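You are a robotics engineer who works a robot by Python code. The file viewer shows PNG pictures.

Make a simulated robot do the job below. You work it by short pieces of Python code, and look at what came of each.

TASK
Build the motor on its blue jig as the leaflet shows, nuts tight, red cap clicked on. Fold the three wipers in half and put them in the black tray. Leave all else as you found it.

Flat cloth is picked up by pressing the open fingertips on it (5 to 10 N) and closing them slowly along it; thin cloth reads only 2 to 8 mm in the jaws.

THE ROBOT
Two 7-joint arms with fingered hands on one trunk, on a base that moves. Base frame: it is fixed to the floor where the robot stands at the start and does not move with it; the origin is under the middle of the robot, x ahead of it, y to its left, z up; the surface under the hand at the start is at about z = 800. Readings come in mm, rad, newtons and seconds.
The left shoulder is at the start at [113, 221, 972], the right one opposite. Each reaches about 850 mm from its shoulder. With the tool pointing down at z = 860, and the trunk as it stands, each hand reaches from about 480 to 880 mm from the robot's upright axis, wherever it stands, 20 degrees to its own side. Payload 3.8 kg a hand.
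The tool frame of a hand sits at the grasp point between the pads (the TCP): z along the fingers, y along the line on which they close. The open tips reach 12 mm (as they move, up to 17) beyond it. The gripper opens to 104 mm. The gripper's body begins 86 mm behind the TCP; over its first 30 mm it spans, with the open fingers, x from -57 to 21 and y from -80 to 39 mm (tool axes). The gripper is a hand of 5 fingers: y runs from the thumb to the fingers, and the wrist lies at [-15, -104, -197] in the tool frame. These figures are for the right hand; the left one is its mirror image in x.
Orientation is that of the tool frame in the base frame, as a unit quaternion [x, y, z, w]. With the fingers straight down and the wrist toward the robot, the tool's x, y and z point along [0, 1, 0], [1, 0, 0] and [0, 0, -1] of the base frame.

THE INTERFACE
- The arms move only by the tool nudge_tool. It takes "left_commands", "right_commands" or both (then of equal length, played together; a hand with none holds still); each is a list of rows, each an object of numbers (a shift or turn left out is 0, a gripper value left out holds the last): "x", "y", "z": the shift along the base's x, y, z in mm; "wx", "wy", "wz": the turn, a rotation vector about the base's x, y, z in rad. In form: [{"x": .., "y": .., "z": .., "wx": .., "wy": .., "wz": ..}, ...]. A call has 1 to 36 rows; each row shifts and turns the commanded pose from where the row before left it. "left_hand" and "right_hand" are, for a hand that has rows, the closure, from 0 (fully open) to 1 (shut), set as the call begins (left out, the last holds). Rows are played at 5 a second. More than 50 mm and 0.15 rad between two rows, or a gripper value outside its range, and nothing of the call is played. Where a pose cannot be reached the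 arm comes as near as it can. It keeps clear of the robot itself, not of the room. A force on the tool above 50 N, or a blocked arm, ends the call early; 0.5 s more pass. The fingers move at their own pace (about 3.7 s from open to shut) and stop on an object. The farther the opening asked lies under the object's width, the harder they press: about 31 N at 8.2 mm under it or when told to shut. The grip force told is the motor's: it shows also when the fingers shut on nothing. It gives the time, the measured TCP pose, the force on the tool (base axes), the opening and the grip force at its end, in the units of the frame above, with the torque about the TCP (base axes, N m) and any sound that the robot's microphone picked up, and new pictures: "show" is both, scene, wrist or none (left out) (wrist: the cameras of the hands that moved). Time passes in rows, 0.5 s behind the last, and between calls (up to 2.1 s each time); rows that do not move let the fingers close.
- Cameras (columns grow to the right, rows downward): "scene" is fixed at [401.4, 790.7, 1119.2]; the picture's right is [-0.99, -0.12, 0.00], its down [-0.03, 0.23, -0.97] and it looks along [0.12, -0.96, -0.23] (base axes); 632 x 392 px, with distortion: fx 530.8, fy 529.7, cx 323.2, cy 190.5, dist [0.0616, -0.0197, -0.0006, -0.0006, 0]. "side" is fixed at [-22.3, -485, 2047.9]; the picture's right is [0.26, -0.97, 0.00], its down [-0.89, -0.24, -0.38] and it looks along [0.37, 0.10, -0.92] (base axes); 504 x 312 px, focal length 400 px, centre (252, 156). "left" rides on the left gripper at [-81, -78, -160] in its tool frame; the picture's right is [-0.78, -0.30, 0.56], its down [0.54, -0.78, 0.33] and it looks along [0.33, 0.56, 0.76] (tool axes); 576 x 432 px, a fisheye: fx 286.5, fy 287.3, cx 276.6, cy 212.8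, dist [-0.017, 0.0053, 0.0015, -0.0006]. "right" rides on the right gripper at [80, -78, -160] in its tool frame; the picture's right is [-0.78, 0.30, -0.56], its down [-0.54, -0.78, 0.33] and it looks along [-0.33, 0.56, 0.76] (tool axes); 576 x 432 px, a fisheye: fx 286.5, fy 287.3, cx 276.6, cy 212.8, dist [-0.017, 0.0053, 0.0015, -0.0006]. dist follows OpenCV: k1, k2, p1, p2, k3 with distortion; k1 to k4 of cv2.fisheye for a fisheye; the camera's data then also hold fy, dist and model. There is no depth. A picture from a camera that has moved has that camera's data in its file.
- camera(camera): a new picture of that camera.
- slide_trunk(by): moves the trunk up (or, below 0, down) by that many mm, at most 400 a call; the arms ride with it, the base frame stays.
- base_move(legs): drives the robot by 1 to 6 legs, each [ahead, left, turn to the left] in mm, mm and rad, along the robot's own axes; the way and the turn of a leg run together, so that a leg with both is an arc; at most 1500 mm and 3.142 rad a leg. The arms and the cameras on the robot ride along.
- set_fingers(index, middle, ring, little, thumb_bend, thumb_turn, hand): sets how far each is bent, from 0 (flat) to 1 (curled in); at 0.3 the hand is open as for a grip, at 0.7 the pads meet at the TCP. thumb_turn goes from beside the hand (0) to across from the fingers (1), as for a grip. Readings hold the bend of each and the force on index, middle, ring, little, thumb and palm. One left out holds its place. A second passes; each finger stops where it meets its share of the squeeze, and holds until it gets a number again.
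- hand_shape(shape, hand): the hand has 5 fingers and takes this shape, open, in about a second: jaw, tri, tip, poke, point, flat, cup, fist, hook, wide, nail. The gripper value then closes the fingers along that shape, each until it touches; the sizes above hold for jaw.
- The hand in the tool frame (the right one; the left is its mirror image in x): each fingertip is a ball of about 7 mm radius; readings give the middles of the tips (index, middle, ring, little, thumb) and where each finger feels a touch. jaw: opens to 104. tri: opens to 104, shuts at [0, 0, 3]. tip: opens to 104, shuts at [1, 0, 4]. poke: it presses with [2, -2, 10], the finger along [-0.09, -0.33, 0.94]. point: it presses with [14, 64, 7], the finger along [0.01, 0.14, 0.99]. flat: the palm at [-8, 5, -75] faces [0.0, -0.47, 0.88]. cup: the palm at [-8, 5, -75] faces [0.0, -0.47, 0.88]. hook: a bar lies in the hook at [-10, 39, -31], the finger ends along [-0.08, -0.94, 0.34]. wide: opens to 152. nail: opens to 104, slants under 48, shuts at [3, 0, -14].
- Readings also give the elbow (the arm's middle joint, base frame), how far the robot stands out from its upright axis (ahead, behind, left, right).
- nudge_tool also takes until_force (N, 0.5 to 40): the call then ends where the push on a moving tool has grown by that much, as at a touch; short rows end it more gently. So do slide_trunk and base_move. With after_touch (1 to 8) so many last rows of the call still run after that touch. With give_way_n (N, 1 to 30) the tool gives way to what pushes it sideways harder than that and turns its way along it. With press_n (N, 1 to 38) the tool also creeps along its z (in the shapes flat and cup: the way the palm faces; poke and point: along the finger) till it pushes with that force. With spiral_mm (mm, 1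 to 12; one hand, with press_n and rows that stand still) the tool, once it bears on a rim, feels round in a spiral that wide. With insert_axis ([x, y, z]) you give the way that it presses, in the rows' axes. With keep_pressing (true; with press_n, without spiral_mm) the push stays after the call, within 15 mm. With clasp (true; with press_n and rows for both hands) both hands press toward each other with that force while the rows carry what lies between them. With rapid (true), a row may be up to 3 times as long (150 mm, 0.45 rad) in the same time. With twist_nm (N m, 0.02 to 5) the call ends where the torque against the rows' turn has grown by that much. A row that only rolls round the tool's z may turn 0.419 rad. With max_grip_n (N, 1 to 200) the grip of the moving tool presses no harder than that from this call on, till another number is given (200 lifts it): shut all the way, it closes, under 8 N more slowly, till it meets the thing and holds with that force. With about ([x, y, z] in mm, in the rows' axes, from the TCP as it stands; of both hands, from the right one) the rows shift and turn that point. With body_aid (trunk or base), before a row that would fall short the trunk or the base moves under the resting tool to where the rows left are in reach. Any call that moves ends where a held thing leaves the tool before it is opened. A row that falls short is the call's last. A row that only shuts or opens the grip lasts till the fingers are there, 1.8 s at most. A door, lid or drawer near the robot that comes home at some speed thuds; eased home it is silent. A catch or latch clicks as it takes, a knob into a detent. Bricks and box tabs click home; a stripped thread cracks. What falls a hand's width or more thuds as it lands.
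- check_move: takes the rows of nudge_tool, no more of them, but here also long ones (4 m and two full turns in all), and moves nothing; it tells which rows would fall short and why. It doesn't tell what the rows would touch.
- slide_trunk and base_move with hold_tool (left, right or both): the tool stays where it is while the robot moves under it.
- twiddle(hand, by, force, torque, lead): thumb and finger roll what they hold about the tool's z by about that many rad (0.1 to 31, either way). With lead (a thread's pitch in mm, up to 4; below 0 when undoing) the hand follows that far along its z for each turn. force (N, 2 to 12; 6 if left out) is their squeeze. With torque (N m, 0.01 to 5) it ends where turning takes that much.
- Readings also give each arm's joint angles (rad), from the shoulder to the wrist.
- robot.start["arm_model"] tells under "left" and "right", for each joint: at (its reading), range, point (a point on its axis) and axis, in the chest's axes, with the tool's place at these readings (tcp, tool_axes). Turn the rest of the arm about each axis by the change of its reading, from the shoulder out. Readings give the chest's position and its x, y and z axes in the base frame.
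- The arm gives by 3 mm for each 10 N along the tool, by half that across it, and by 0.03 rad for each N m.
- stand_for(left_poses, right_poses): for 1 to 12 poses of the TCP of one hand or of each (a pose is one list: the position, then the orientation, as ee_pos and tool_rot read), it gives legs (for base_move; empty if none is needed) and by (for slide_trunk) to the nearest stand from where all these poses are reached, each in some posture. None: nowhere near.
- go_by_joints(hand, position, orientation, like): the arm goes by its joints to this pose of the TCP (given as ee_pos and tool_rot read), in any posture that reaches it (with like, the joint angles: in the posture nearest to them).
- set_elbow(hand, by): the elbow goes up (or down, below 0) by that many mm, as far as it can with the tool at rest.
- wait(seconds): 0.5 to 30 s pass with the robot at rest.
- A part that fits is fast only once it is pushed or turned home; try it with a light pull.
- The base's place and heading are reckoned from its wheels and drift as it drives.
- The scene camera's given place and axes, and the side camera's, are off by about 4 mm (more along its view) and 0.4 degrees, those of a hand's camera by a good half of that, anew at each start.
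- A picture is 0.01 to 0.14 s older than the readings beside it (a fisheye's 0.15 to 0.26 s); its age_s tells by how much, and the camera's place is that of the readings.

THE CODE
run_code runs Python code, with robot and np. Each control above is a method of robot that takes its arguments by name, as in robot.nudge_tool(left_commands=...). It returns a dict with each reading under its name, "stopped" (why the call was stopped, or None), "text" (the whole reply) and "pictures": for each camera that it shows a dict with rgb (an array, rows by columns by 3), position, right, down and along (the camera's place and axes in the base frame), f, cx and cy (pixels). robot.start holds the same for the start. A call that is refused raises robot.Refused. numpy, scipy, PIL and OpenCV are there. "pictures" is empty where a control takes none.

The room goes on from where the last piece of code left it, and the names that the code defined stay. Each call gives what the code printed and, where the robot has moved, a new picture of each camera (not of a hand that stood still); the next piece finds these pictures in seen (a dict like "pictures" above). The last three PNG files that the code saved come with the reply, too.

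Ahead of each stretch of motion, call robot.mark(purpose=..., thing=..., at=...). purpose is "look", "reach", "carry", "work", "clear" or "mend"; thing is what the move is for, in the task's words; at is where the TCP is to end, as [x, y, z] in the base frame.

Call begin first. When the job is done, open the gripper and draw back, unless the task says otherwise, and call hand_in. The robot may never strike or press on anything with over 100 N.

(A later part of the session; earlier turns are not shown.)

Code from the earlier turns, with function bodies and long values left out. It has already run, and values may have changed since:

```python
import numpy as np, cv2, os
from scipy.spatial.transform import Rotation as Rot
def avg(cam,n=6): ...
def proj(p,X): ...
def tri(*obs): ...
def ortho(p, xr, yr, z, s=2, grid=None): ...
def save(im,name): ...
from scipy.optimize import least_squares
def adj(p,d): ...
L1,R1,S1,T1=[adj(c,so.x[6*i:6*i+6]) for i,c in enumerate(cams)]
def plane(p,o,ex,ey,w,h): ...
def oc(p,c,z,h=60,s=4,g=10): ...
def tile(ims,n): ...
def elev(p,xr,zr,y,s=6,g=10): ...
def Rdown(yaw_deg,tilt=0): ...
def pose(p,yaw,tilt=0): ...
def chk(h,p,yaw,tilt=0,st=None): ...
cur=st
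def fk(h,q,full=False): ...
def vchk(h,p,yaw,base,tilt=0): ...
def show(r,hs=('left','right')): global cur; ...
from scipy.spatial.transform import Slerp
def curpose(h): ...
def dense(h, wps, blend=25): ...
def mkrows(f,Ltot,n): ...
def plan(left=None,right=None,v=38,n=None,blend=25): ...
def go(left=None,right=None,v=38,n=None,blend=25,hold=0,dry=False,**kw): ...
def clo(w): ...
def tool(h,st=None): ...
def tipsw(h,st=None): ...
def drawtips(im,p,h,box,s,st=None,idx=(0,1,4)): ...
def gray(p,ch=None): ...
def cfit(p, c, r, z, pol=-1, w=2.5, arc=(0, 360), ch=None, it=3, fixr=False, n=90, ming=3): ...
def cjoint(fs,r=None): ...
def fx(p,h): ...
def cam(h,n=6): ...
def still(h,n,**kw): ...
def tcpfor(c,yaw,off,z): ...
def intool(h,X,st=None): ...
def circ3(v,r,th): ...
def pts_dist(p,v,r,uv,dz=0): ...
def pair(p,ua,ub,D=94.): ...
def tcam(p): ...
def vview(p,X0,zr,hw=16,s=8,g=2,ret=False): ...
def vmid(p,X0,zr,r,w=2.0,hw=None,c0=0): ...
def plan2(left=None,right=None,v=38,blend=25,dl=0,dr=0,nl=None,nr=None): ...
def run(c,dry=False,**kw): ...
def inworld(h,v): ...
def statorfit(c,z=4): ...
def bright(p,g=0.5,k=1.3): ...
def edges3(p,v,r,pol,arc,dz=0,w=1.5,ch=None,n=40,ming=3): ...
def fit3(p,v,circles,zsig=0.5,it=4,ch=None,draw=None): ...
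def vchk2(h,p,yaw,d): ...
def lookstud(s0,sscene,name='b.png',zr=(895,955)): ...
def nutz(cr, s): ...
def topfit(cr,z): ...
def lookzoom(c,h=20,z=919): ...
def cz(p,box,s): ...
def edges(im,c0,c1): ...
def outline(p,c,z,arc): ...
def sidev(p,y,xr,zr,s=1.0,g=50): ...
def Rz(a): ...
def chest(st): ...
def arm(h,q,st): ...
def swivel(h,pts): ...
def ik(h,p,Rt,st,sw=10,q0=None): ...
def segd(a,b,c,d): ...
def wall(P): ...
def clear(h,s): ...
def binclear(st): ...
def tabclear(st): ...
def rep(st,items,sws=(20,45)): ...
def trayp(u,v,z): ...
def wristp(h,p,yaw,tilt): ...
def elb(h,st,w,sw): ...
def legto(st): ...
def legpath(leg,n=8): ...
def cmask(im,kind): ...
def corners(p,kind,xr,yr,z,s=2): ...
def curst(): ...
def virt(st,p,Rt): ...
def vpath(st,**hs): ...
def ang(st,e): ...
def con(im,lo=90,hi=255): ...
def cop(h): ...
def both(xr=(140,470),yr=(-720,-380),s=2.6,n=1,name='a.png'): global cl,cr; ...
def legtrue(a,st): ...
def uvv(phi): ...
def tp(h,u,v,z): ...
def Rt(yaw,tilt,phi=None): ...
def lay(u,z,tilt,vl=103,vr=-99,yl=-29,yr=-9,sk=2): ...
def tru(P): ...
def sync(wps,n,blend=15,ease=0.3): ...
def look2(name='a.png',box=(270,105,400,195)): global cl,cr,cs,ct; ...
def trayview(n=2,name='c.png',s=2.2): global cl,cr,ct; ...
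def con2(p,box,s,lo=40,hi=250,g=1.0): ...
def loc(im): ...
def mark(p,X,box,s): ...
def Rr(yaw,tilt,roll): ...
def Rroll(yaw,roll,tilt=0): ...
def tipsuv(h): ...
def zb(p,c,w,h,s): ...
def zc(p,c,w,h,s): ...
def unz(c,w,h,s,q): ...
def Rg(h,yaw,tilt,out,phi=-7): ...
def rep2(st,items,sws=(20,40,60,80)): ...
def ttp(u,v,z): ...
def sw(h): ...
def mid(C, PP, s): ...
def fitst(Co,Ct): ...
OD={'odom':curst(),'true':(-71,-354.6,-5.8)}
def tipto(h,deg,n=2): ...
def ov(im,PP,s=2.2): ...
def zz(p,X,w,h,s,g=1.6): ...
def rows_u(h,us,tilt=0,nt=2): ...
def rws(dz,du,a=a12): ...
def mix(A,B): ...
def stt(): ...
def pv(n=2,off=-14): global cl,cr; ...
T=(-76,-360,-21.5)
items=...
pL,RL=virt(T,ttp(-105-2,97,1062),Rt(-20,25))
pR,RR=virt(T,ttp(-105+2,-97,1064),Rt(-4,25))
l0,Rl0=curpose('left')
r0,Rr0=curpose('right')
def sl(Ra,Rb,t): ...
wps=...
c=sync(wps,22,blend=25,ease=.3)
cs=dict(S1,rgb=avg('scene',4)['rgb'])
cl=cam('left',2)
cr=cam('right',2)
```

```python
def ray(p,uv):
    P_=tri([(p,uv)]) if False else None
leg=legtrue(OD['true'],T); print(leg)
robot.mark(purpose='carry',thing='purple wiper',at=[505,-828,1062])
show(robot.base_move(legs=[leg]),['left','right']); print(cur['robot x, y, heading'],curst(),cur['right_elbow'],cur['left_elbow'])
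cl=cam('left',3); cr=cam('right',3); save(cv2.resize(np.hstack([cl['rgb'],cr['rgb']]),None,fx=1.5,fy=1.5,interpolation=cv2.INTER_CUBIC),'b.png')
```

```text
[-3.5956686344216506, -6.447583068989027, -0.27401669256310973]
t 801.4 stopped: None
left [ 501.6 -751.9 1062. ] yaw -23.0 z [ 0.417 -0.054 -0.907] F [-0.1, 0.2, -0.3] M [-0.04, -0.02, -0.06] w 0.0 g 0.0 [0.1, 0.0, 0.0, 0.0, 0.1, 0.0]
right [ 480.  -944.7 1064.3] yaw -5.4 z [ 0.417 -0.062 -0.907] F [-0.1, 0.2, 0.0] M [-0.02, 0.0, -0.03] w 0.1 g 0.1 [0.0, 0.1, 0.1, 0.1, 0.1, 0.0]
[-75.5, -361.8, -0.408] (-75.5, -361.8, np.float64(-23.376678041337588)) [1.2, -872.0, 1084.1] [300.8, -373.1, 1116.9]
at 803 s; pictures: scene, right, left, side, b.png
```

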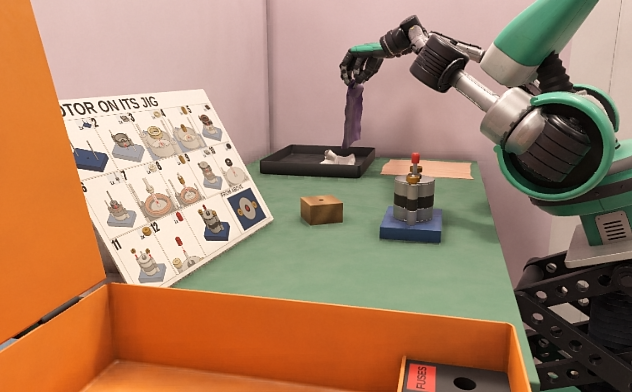

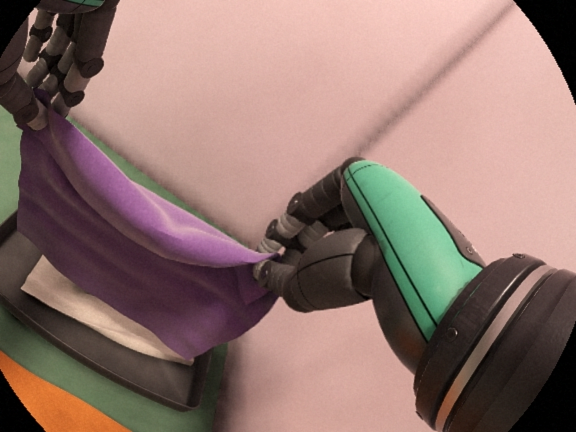

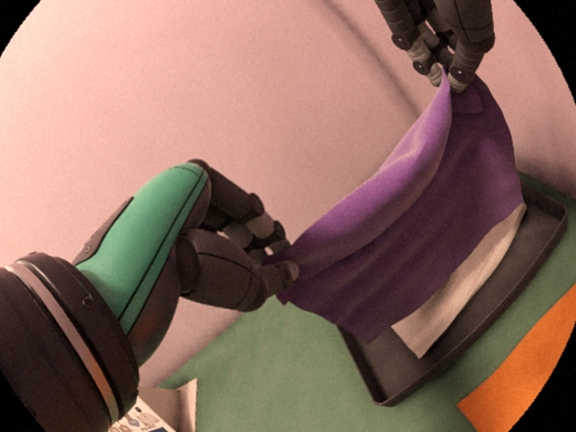

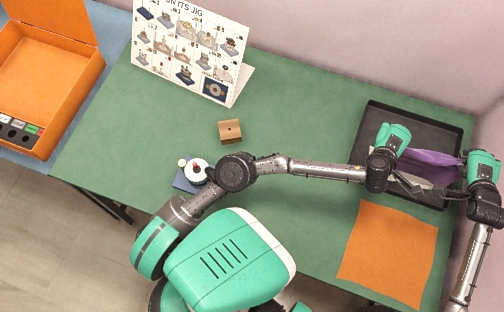

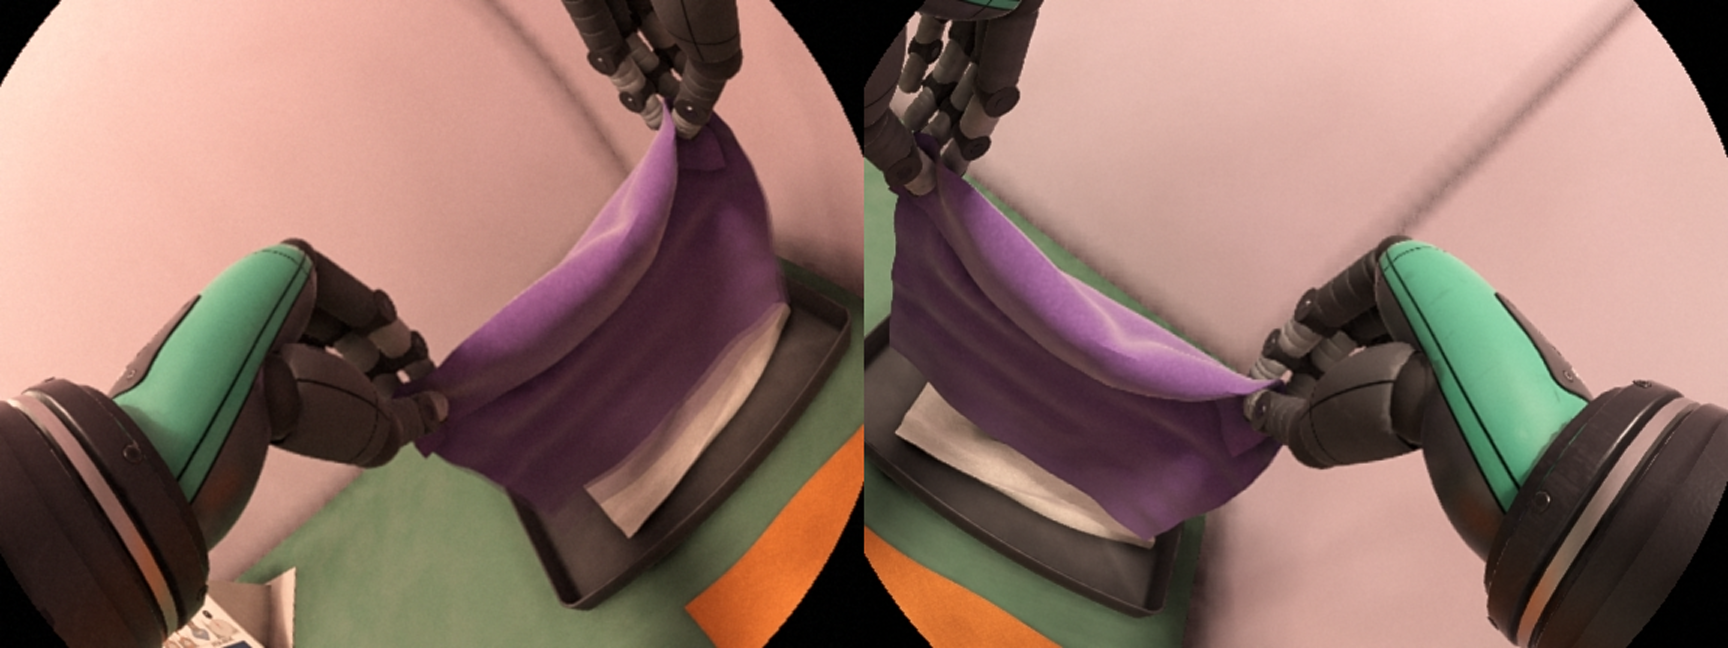

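```python
print({k:v for k,v in cl.items() if k!='rgb'})
def ray(p,uv):
    uv=np.array(uv,float); r,d,a=[np.array(p[k],float) for k in('right','down','along')]
    def dirv(x):
        th=np.hypot(*x); s=np.sin(th)/th if th>1e-9 else 1
        return r*x[0]*s+d*x[1]*s+a*np.cos(th)
    x0=np.array([(uv[0]-p['cx'])/p['f'],(uv[1]-p['cy'])/p['f']])
    so=least_squares(lambda x:proj(p,(np.array(p['position'])+300*dirv(x))[None])[0]-uv,x0*.9); return dirv(so.x)
def hit(p,uv,z): d=ray(p,uv); o=np.array(p['position']); return (o+d*(z-o[2])/d[2]).round(1)
print(proj(cl,hit(cl,(385,405),835)[None]))
save(np.hstack([ortho(cl,(380,660),(-1060,-660),835,2.2,25),ortho(cr,(380,660),(-1060,-660),837,2.2,25)]),'a.png')
save(np.hstack([ortho(cl,(380,660),(-1060,-660),808,2.2,25),ortho(cr,(380,660),(-1060,-660),810,2.2,25)]),'b.png')
```

```text
{'position': array([ 341.55649, -789.7049 , 1164.43558]), 'right': array([-0.2855, -0.6474, -0.7066]), 'down': array([-0.3311,  0.7585, -0.5612]), 'along': array([ 0.8994,  0.0738, -0.4309]), 'f': 286.5, 'cx': 276.6, 'cy': 212.8, 'fy': 287.3, 'dist': array([-0.017 ,  0.0053,  0.0015, -0.0006]), 'model': 'fisheye', 'age_s': 0.229, 'tool': (array([ 501.6, -751.9, 1062. ]), array([[ 0.34577144,  0.84060422,  0.41692525],
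       [ 0.93263778, -0.35670849, -0.05427554],
       [ 0.10309653,  0.40760717, -0.90731885]]))}
[[384.97132521 404.9933263 ]]
at 803 s; pictures: a.png, b.png
```

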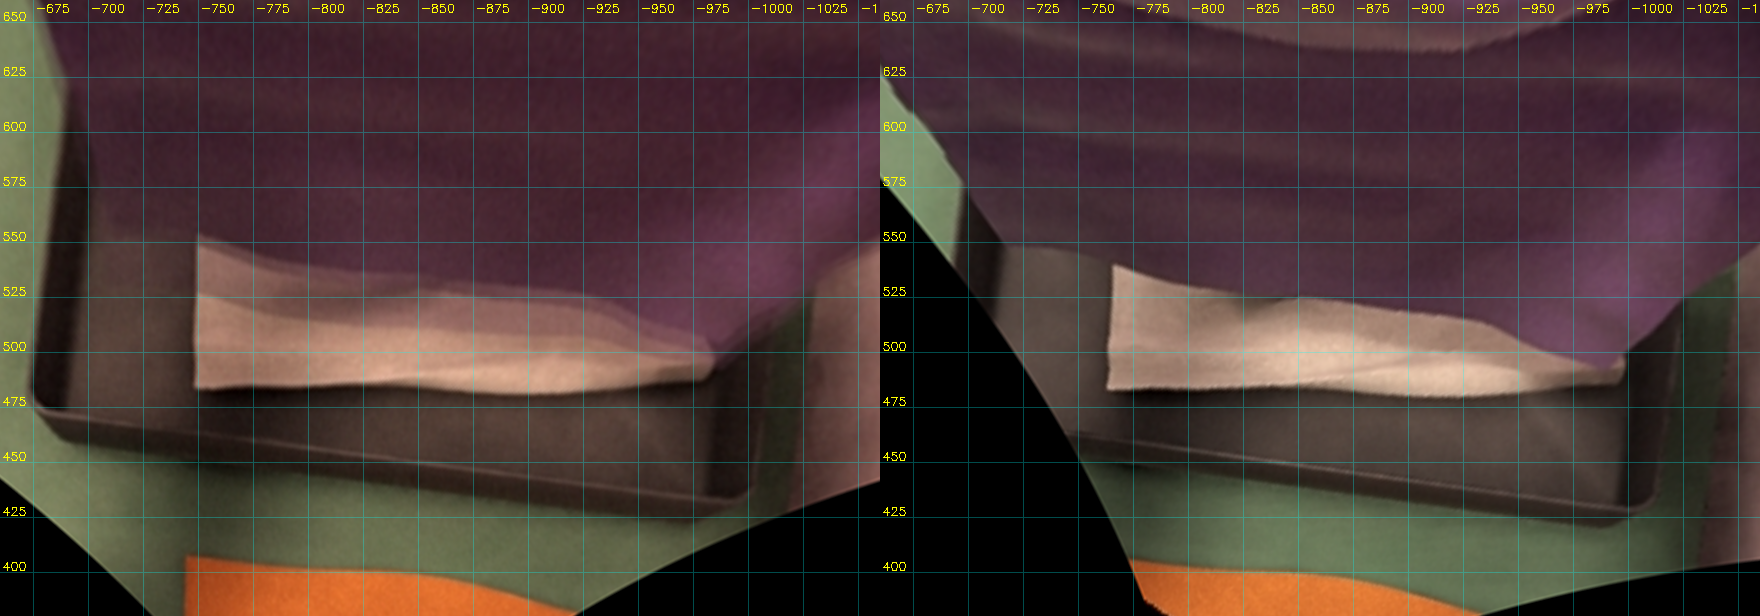

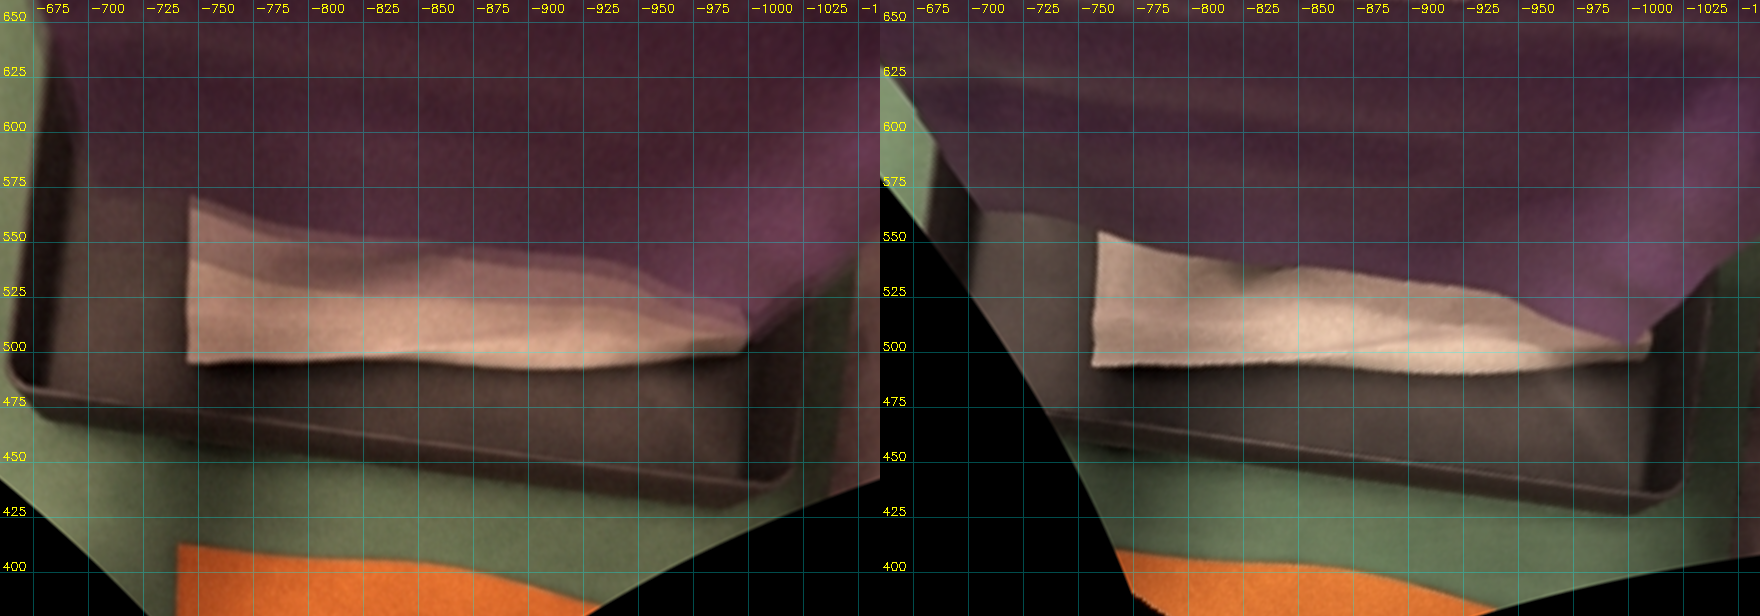

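```python
PHI=-7.6; TCs={'left':np.array([599.7,-857.5]),'right':np.array([596.5,-866.5])}
a,b=uvv(PHI); Co=np.array([[598,-862]])+np.array([[0,0],100*a,100*b]); a6,b6=uvv(-6); Ct=np.array([[610,-839.]])+np.array([[0,0],100*a6,100*b6])
ft=fitst(Co,Ct); print(ft); OD={'odom':curst(),'true':(ft[0][0],ft[0][1],ft[1])}
cs=dict(S1,rgb=avg('scene',6)['rgb']); cl=cam('left',2); cr=cam('right',2); cs=dict(S1,rgb=avg('scene',4)['rgb'])
c0=proj(cs,[505,-828,940])[0]; x0,y0=int(c0[0]-60),int(c0[1]-55); print(x0,y0)
save(cv2.resize(cs['rgb'][y0:y0+120,x0:x0+120],None,fx=8,fy=8,interpolation=cv2.INTER_CUBIC),'a.png')
gm=lambda im:np.clip(255*(im/255.)**.65,0,255).astype(np.uint8)
save(cv2.resize(gm(np.hstack([cl['rgb'][150:400,300:576],cr['rgb'][150:400,0:276]])),None,fx=3,fy=3,interpolation=cv2.INTER_CUBIC),'b.png')
```

```text
(array([ -77.2, -357.8]), np.float64(-21.8))
292 68
at 803 s; pictures: a.png, b.png
```

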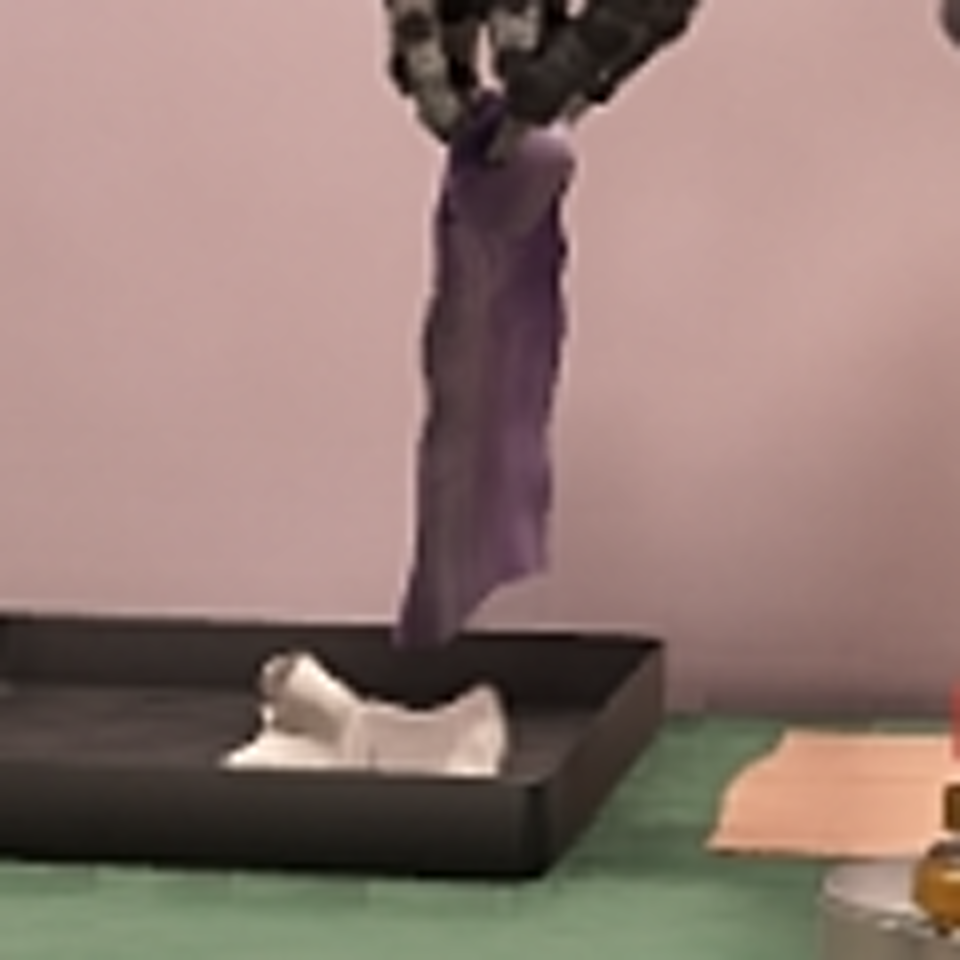

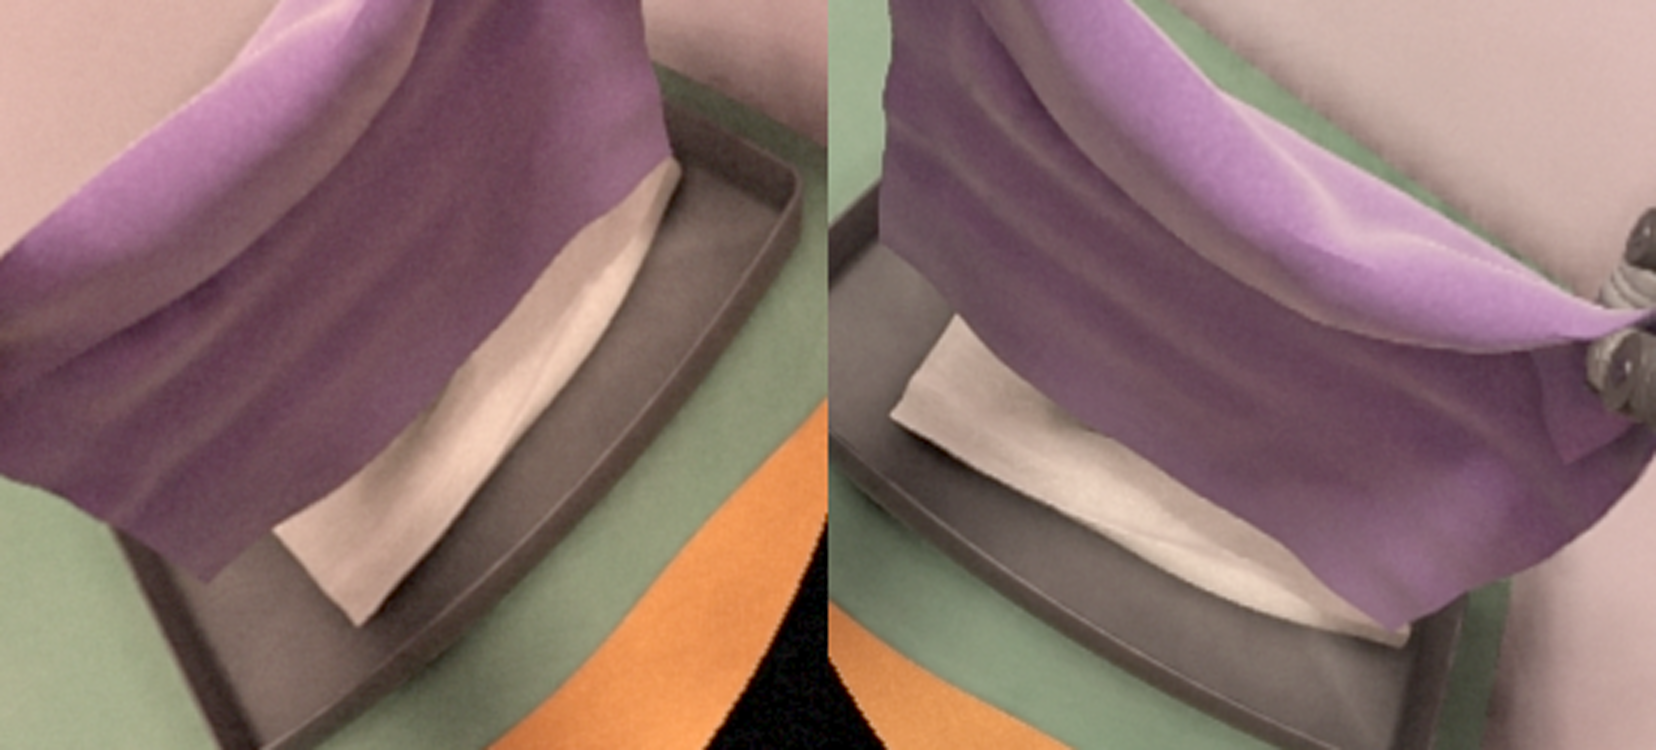

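```python
def totrue(p,h):
    R_=Rz(-6-PHI); q=dict(p); q['position']=np.r_[610,-839,0]+R_.apply(np.array(p['position'])-np.r_[TCs[h],(2 if h=='right' else 0)])
    for k in('right','down','along'): q[k]=R_.apply(p[k])
    return q
def uvz(X): a,b=uvv(-6); d=np.array(X[:2])-[610,-839]; return np.array([d@a,d@b,X[2]]).round(1)
def huv(h): a,b=uvv(PHI); X=np.array(cur[h+'_ee_pos']); d=X[:2]-TCs[h]; return np.array([d@a,d@b,X[2]-(2 if h=='right' else 0)]).round(1)
tl,tr_=totrue(cl,'left'),totrue(cr,'right')
for o in [[(cs,(341,148.2)),(tl,(369,343.7)),(tr_,(17.7,230.7))],[(cs,(360,138.8)),(tl,(523.7,202)),(tr_,(189.7,359))]]:
    X,e=tri(*o); print(uvz(X),e)
print(huv('left'),huv('right'))
# white ridges from scene at guessed v
for uv in [(292+300/8,68+652/8),(292+485/8,68+685/8),(292+400/8,68+708/8)]:
    d=ray(cs,uv); 
    print([uvz(cs['position']+d*(y-cs['position'][1])/d[1]).tolist() for y in(-760,-850,-960)])
```

```text
[-92.8 120.4 881.8] [[0.0, 0.2], [1.1, -1.7], [-1.6, -0.9]]
[-108.2 -120.8  877.2] [[-0.5, -0.1], [0.2, -2.6], [-2.8, 1.6]]
[-111.2   91.7 1062. ] [-105.1  -92.9 1062.3]
[[-49.1, 74.3, 869.8], [-30.1, -14.2, 855.4], [-6.9, -122.4, 837.7]]
[[-117.6, 67.1, 858.6], [-102.6, -21.8, 843.5], [-84.2, -130.5, 825.0]]
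[[-86.3, 70.4, 849.4], [-69.4, -18.4, 833.7], [-48.8, -126.8, 814.6]]
at 803 s; pictures: none, as the robot has not moved
```

```python
a6,b6=uvv(-6)
def hitu(p,uv,u):
    d=ray(p,uv); o=np.array(p['position']); t=(u-(o[:2]-[610,-839])@a6)/(d[:2]@a6); return uvz(o+t*d)
pts=[(300,242),(320,225),(340,210),(362,191),(385,168),(405,143),(425,112),(440,85)]
for uv in pts: print(uv,hitu(tl,uv,-104))
st=OD['true']
for h,v,yaws in(('left',94,(-12,-20,-28)),('right',-94,(-4,-12))):
  for yaw in yaws:
    print(h,yaw,[(u,ti,int(ik(h,ttp(u,v,818),Rt(yaw,ti,-6),st,25)['err']),int(ik(h,ttp(u,v,818),Rt(yaw,ti,-6),st,25)['d'])) for u in(-70,-55) for ti in(-4,2,8)])
im=cv2.resize(gm(cl['rgb'][50:330,260:540]),None,fx=3,fy=3,interpolation=cv2.INTER_CUBIC)
for uv in pts: cv2.circle(im,(int((uv[0]-260+.5)*3),int((uv[1]-50+.5)*3)),3,(0,255,0),-1)
save(im,'a.png')
```

```text
(300, 242) [-104.    73.9 1057.5]
(320, 225) [-104.    55.9 1055.8]
(340, 210) [-104.    39.2 1052.7]
(362, 191) [-104.    19.3 1050.6]
(385, 168) [-104.    -3.5 1049.9]
(405, 143) [-104.   -26.6 1051.8]
(425, 112) [-104.   -53.8 1056.8]
(440, 85) [-104.   -77.9 1062.4]
left -12 [(-70, -4, 4, 617), (-70, 2, 0, 610), (-70, 8, 0, 597), (-55, -4, 10, 619), (-55, 2, 2, 616), (-55, 8, 0, 607)]
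left -20 [(-70, -4, 0, 617), (-70, 2, 0, 603), (-70, 8, 0, 589), (-55, -4, 5, 620), (-55, 2, 0, 612), (-55, 8, 0, 599)]
left -28 [(-70, -4, 0, 612), (-70, 2, 0, 597), (-70, 8, 0, 583), (-55, -4, 1, 621), (-55, 2, 0, 607), (-55, 8, 0, 593)]
right -4 [(-70, -4, 3, 592), (-70, 2, 0, 577), (-70, 8, 0, 559), (-55, -4, 11, 593), (-55, 2, 0, 589), (-55, 8, 0, 572)]
right -12 [(-70, -4, 1, 586), (-70, 2, 0, 569), (-70, 8, 0, 551), (-55, -4, 8, 589), (-55, 2, 0, 582), (-55, 8, 0, 564)]
at 803 s; pictures: a.png
```

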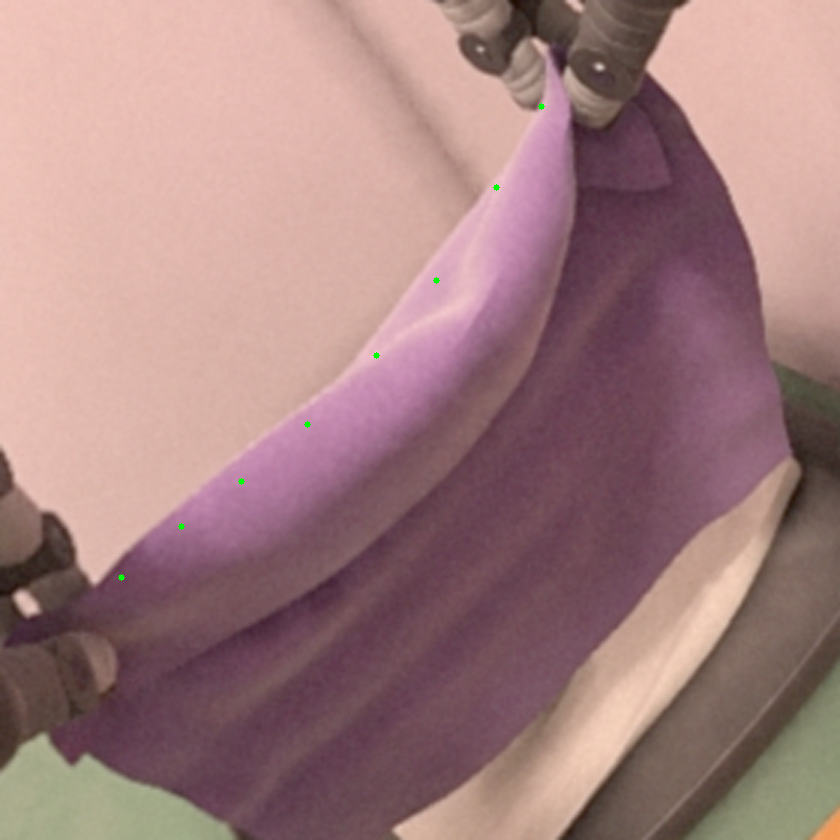

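```python
def ly(u,z,tilt,vl=94,vr=-95,yl=-22,yr=-6,dul=0,dzr=0,dzl=0): return (tp('left',u+dul,vl,z+dzl),Rt(yl,tilt)),(tp('right',u,vr,z+dzr),Rt(yr,tilt))
wps=[ly(-128,1025,25,dul=-5),ly(-128,995,24,dul=-4,dzl=-3),ly(-66,937,24,dzl=-3),ly(-2,880,27,dzl=-3)]
c=sync(wps,24,blend=10,ease=.25)
robot.mark(purpose='work',thing='purple wiper',at=[597,-862,880])
run(c); print(huv('left'),huv('right'),sw('left'),sw('right'),cur['left_elbow'],cur['right_elbow'],wall(tru(cur['right_elbow']))-80)
trayview(2); cs=dict(S1,rgb=avg('scene',4)['rgb']); save(zz(cs,[570,-830,850],120,80,10,0.3),'a.png')
```

```text
t 808.1 stopped: None
left [ 610.8 -763.4  876.7] yaw -23.6 z [ 0.447 -0.057 -0.893] F [0.1, 0.1, -0.5] M [-0.04, -0.03, -0.04] w 0.0 g 0.1 [0.0, 0.1, 0.1, 0.0, 0.1, 0.0]
right [ 582.7 -960.2  881.6] yaw -5.6 z [ 0.446 -0.059 -0.893] F [0.0, 0.4, -0.2] M [-0.04, -0.02, -0.05] w 0.1 g 0.1 [0.0, 0.0, 0.1, 0.1, 0.1, 0.0]
  | left joints allow a turn about the tool's z of: [1.047, -0.349]
  | right joints allow a turn about the tool's z of: [0.0, 0.0]
[ -1.4  94.7 876.7] [ -1.3 -94.7 879.6] 5.2 12.9 [340.0, -386.8, 996.1] [83.8, -861.0, 1015.0] 74.04937217791428
at 808 s; pictures: scene, right, left, side, c.png, a.png
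```

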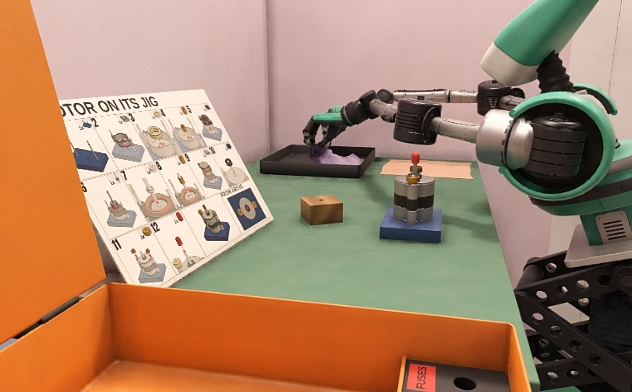

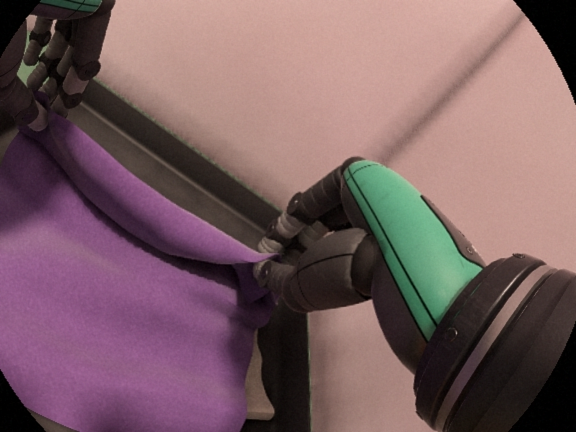

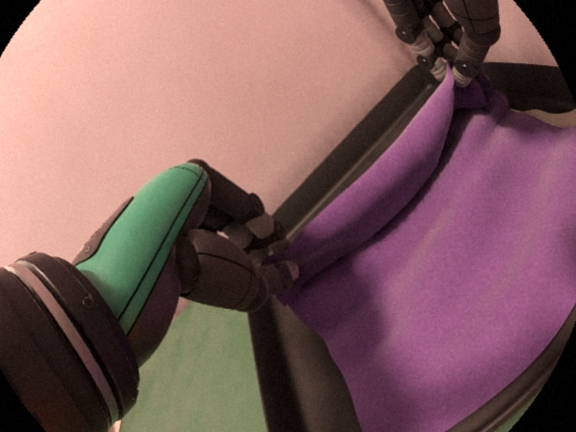

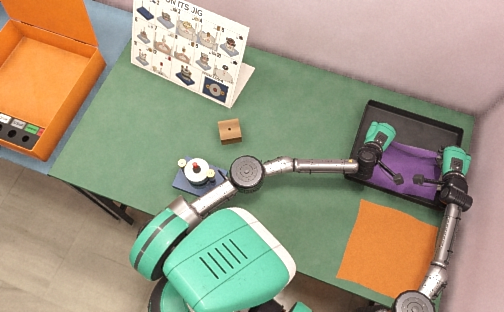

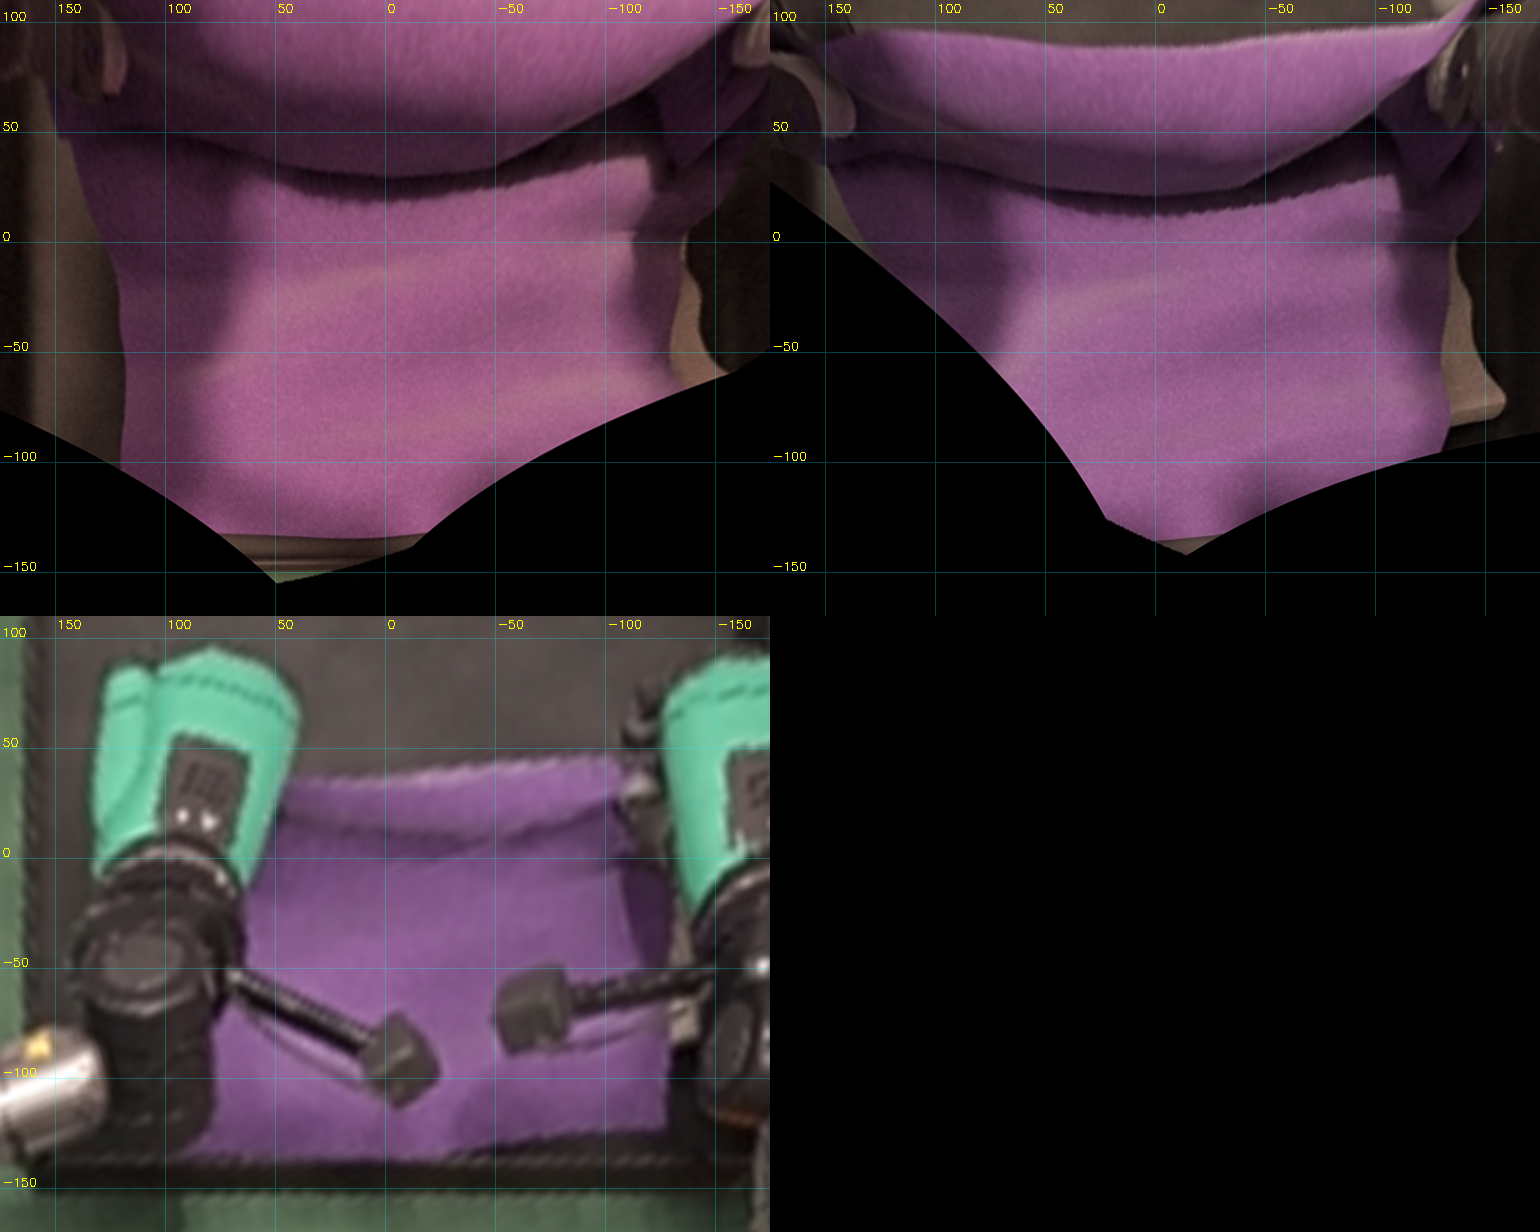

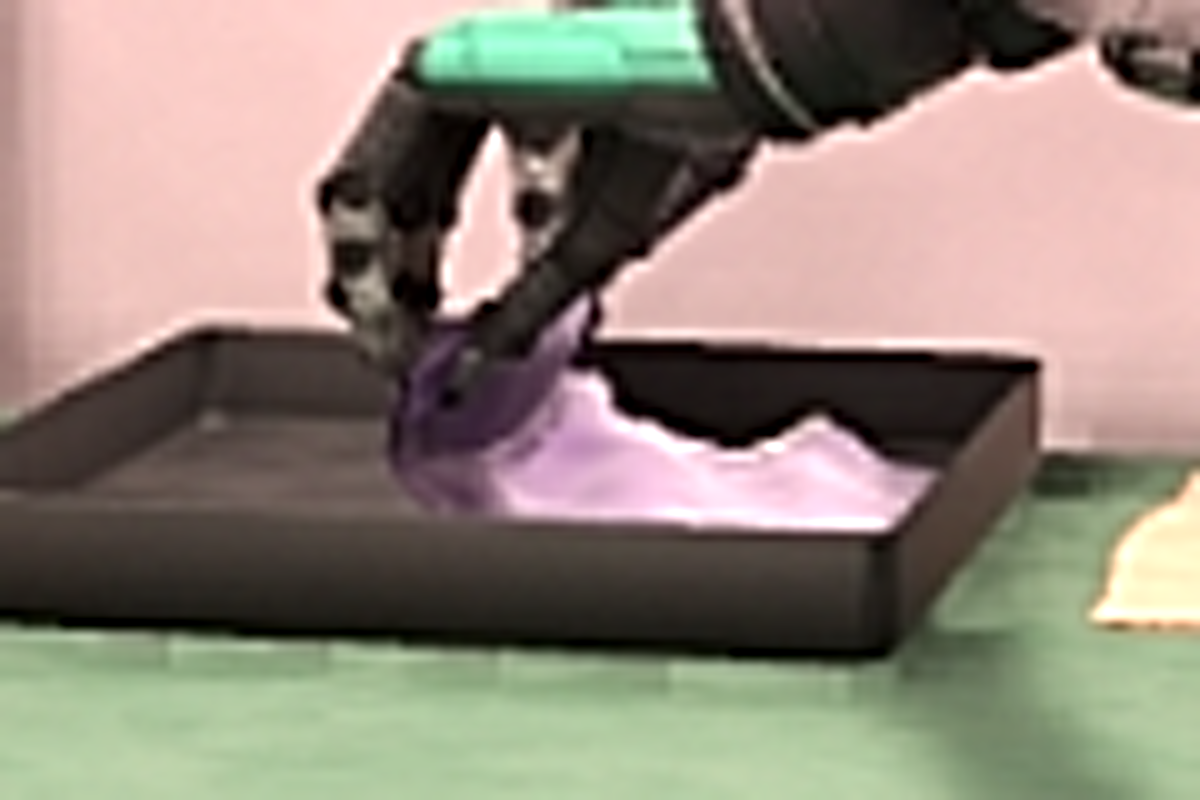

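```python
for s_ in(5,15,25):
    s=ik('left',ttp(-68,94,818),Rt(-20,2,-6),OD['true'],s_); print(s['pts'][3].round(),clear('left',s),s['q'].round(2),s['err'].round())
wps=[ly(-28,874,21,dzl=-2,dzr=3,yl=-21),ly(-54,860,13,dul=-3,dzr=6,yl=-20),ly(-70,843,7,dul=-5,dzr=8,yl=-20),ly(-64,828,4,dul=-5,dzr=6,yl=-20)]
c=sync(wps,16,blend=8,ease=.25)
run(c); print(huv('left'),huv('right'),sw('left'),sw('right'),cur['left_elbow'],cur['right_elbow'],wall(tru(cur['right_elbow']))-80)
trayview(2); cs=dict(S1,rgb=avg('scene',4)['rgb']); save(zz(cs,[570,-830,850],120,80,10,0.3),'a.png')
pL=np.array(cur['left_ee_pos'])+[-15,-5,-8]; pR=np.array(cur['right_ee_pos'])+[-15,5,-8]
save(np.vstack([np.hstack([zz(cl,pL,140,100,6),zz(cr,pL+[-3,-9,0],140,100,6)]),np.hstack([zz(cl,pR+[3,9,0],140,100,6),zz(cr,pR,140,100,6)])]),'b.png')
```

```text
[ 330. -383.  997.] {'up-mot': 94, 'elb-mot': 86, 'fore-mot': 131} [ 2.04 -0.22 -1.61  0.68  1.11 -1.22  1.02] 0.0
[ 328. -383. 1009.] {'up-mot': 97, 'elb-mot': 90, 'fore-mot': 135} [ 2.11 -0.23 -1.76  0.68  1.26 -1.17  1.04] 0.0
[ 324. -385. 1022.] {'up-mot': 102, 'elb-mot': 97, 'fore-mot': 142} [ 2.17 -0.25 -1.91  0.68  1.42 -1.12  1.06] 0.0
t 811.5 stopped: None
left [ 543.9 -755.1  828.9] yaw -20.1 z [ 0.068 -0.011 -0.998] F [-0.2, 0.0, 1.6] M [-0.03, -0.04, 0.0] w 0.0 g 0.0 [0.1, 0.0, 0.1, 0.1, 0.1, 0.0]
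right [ 519.7 -951.8  836.2] yaw -6.1 z [ 0.076 -0.013 -0.997] F [-0.5, 0.6, 0.3] M [-0.06, -0.05, -0.05] w 0.1 g 0.0 [0.1, 0.0, 0.0, 0.0, 0.0, 0.0]
  | left joints allow a turn about the tool's z of: [1.222, -0.175]
  | right joints allow a turn about the tool's z of: [1.047, -0.349]
[-68.9  94.1 828.9] [-64.8 -94.7 834.2] -6.3 18.1 [337.9, -391.0, 984.0] [85.0, -857.1, 1032.0] 78.06651708611466
at 812 s; pictures: scene, right, left, side, c.png, a.png, b.png
```

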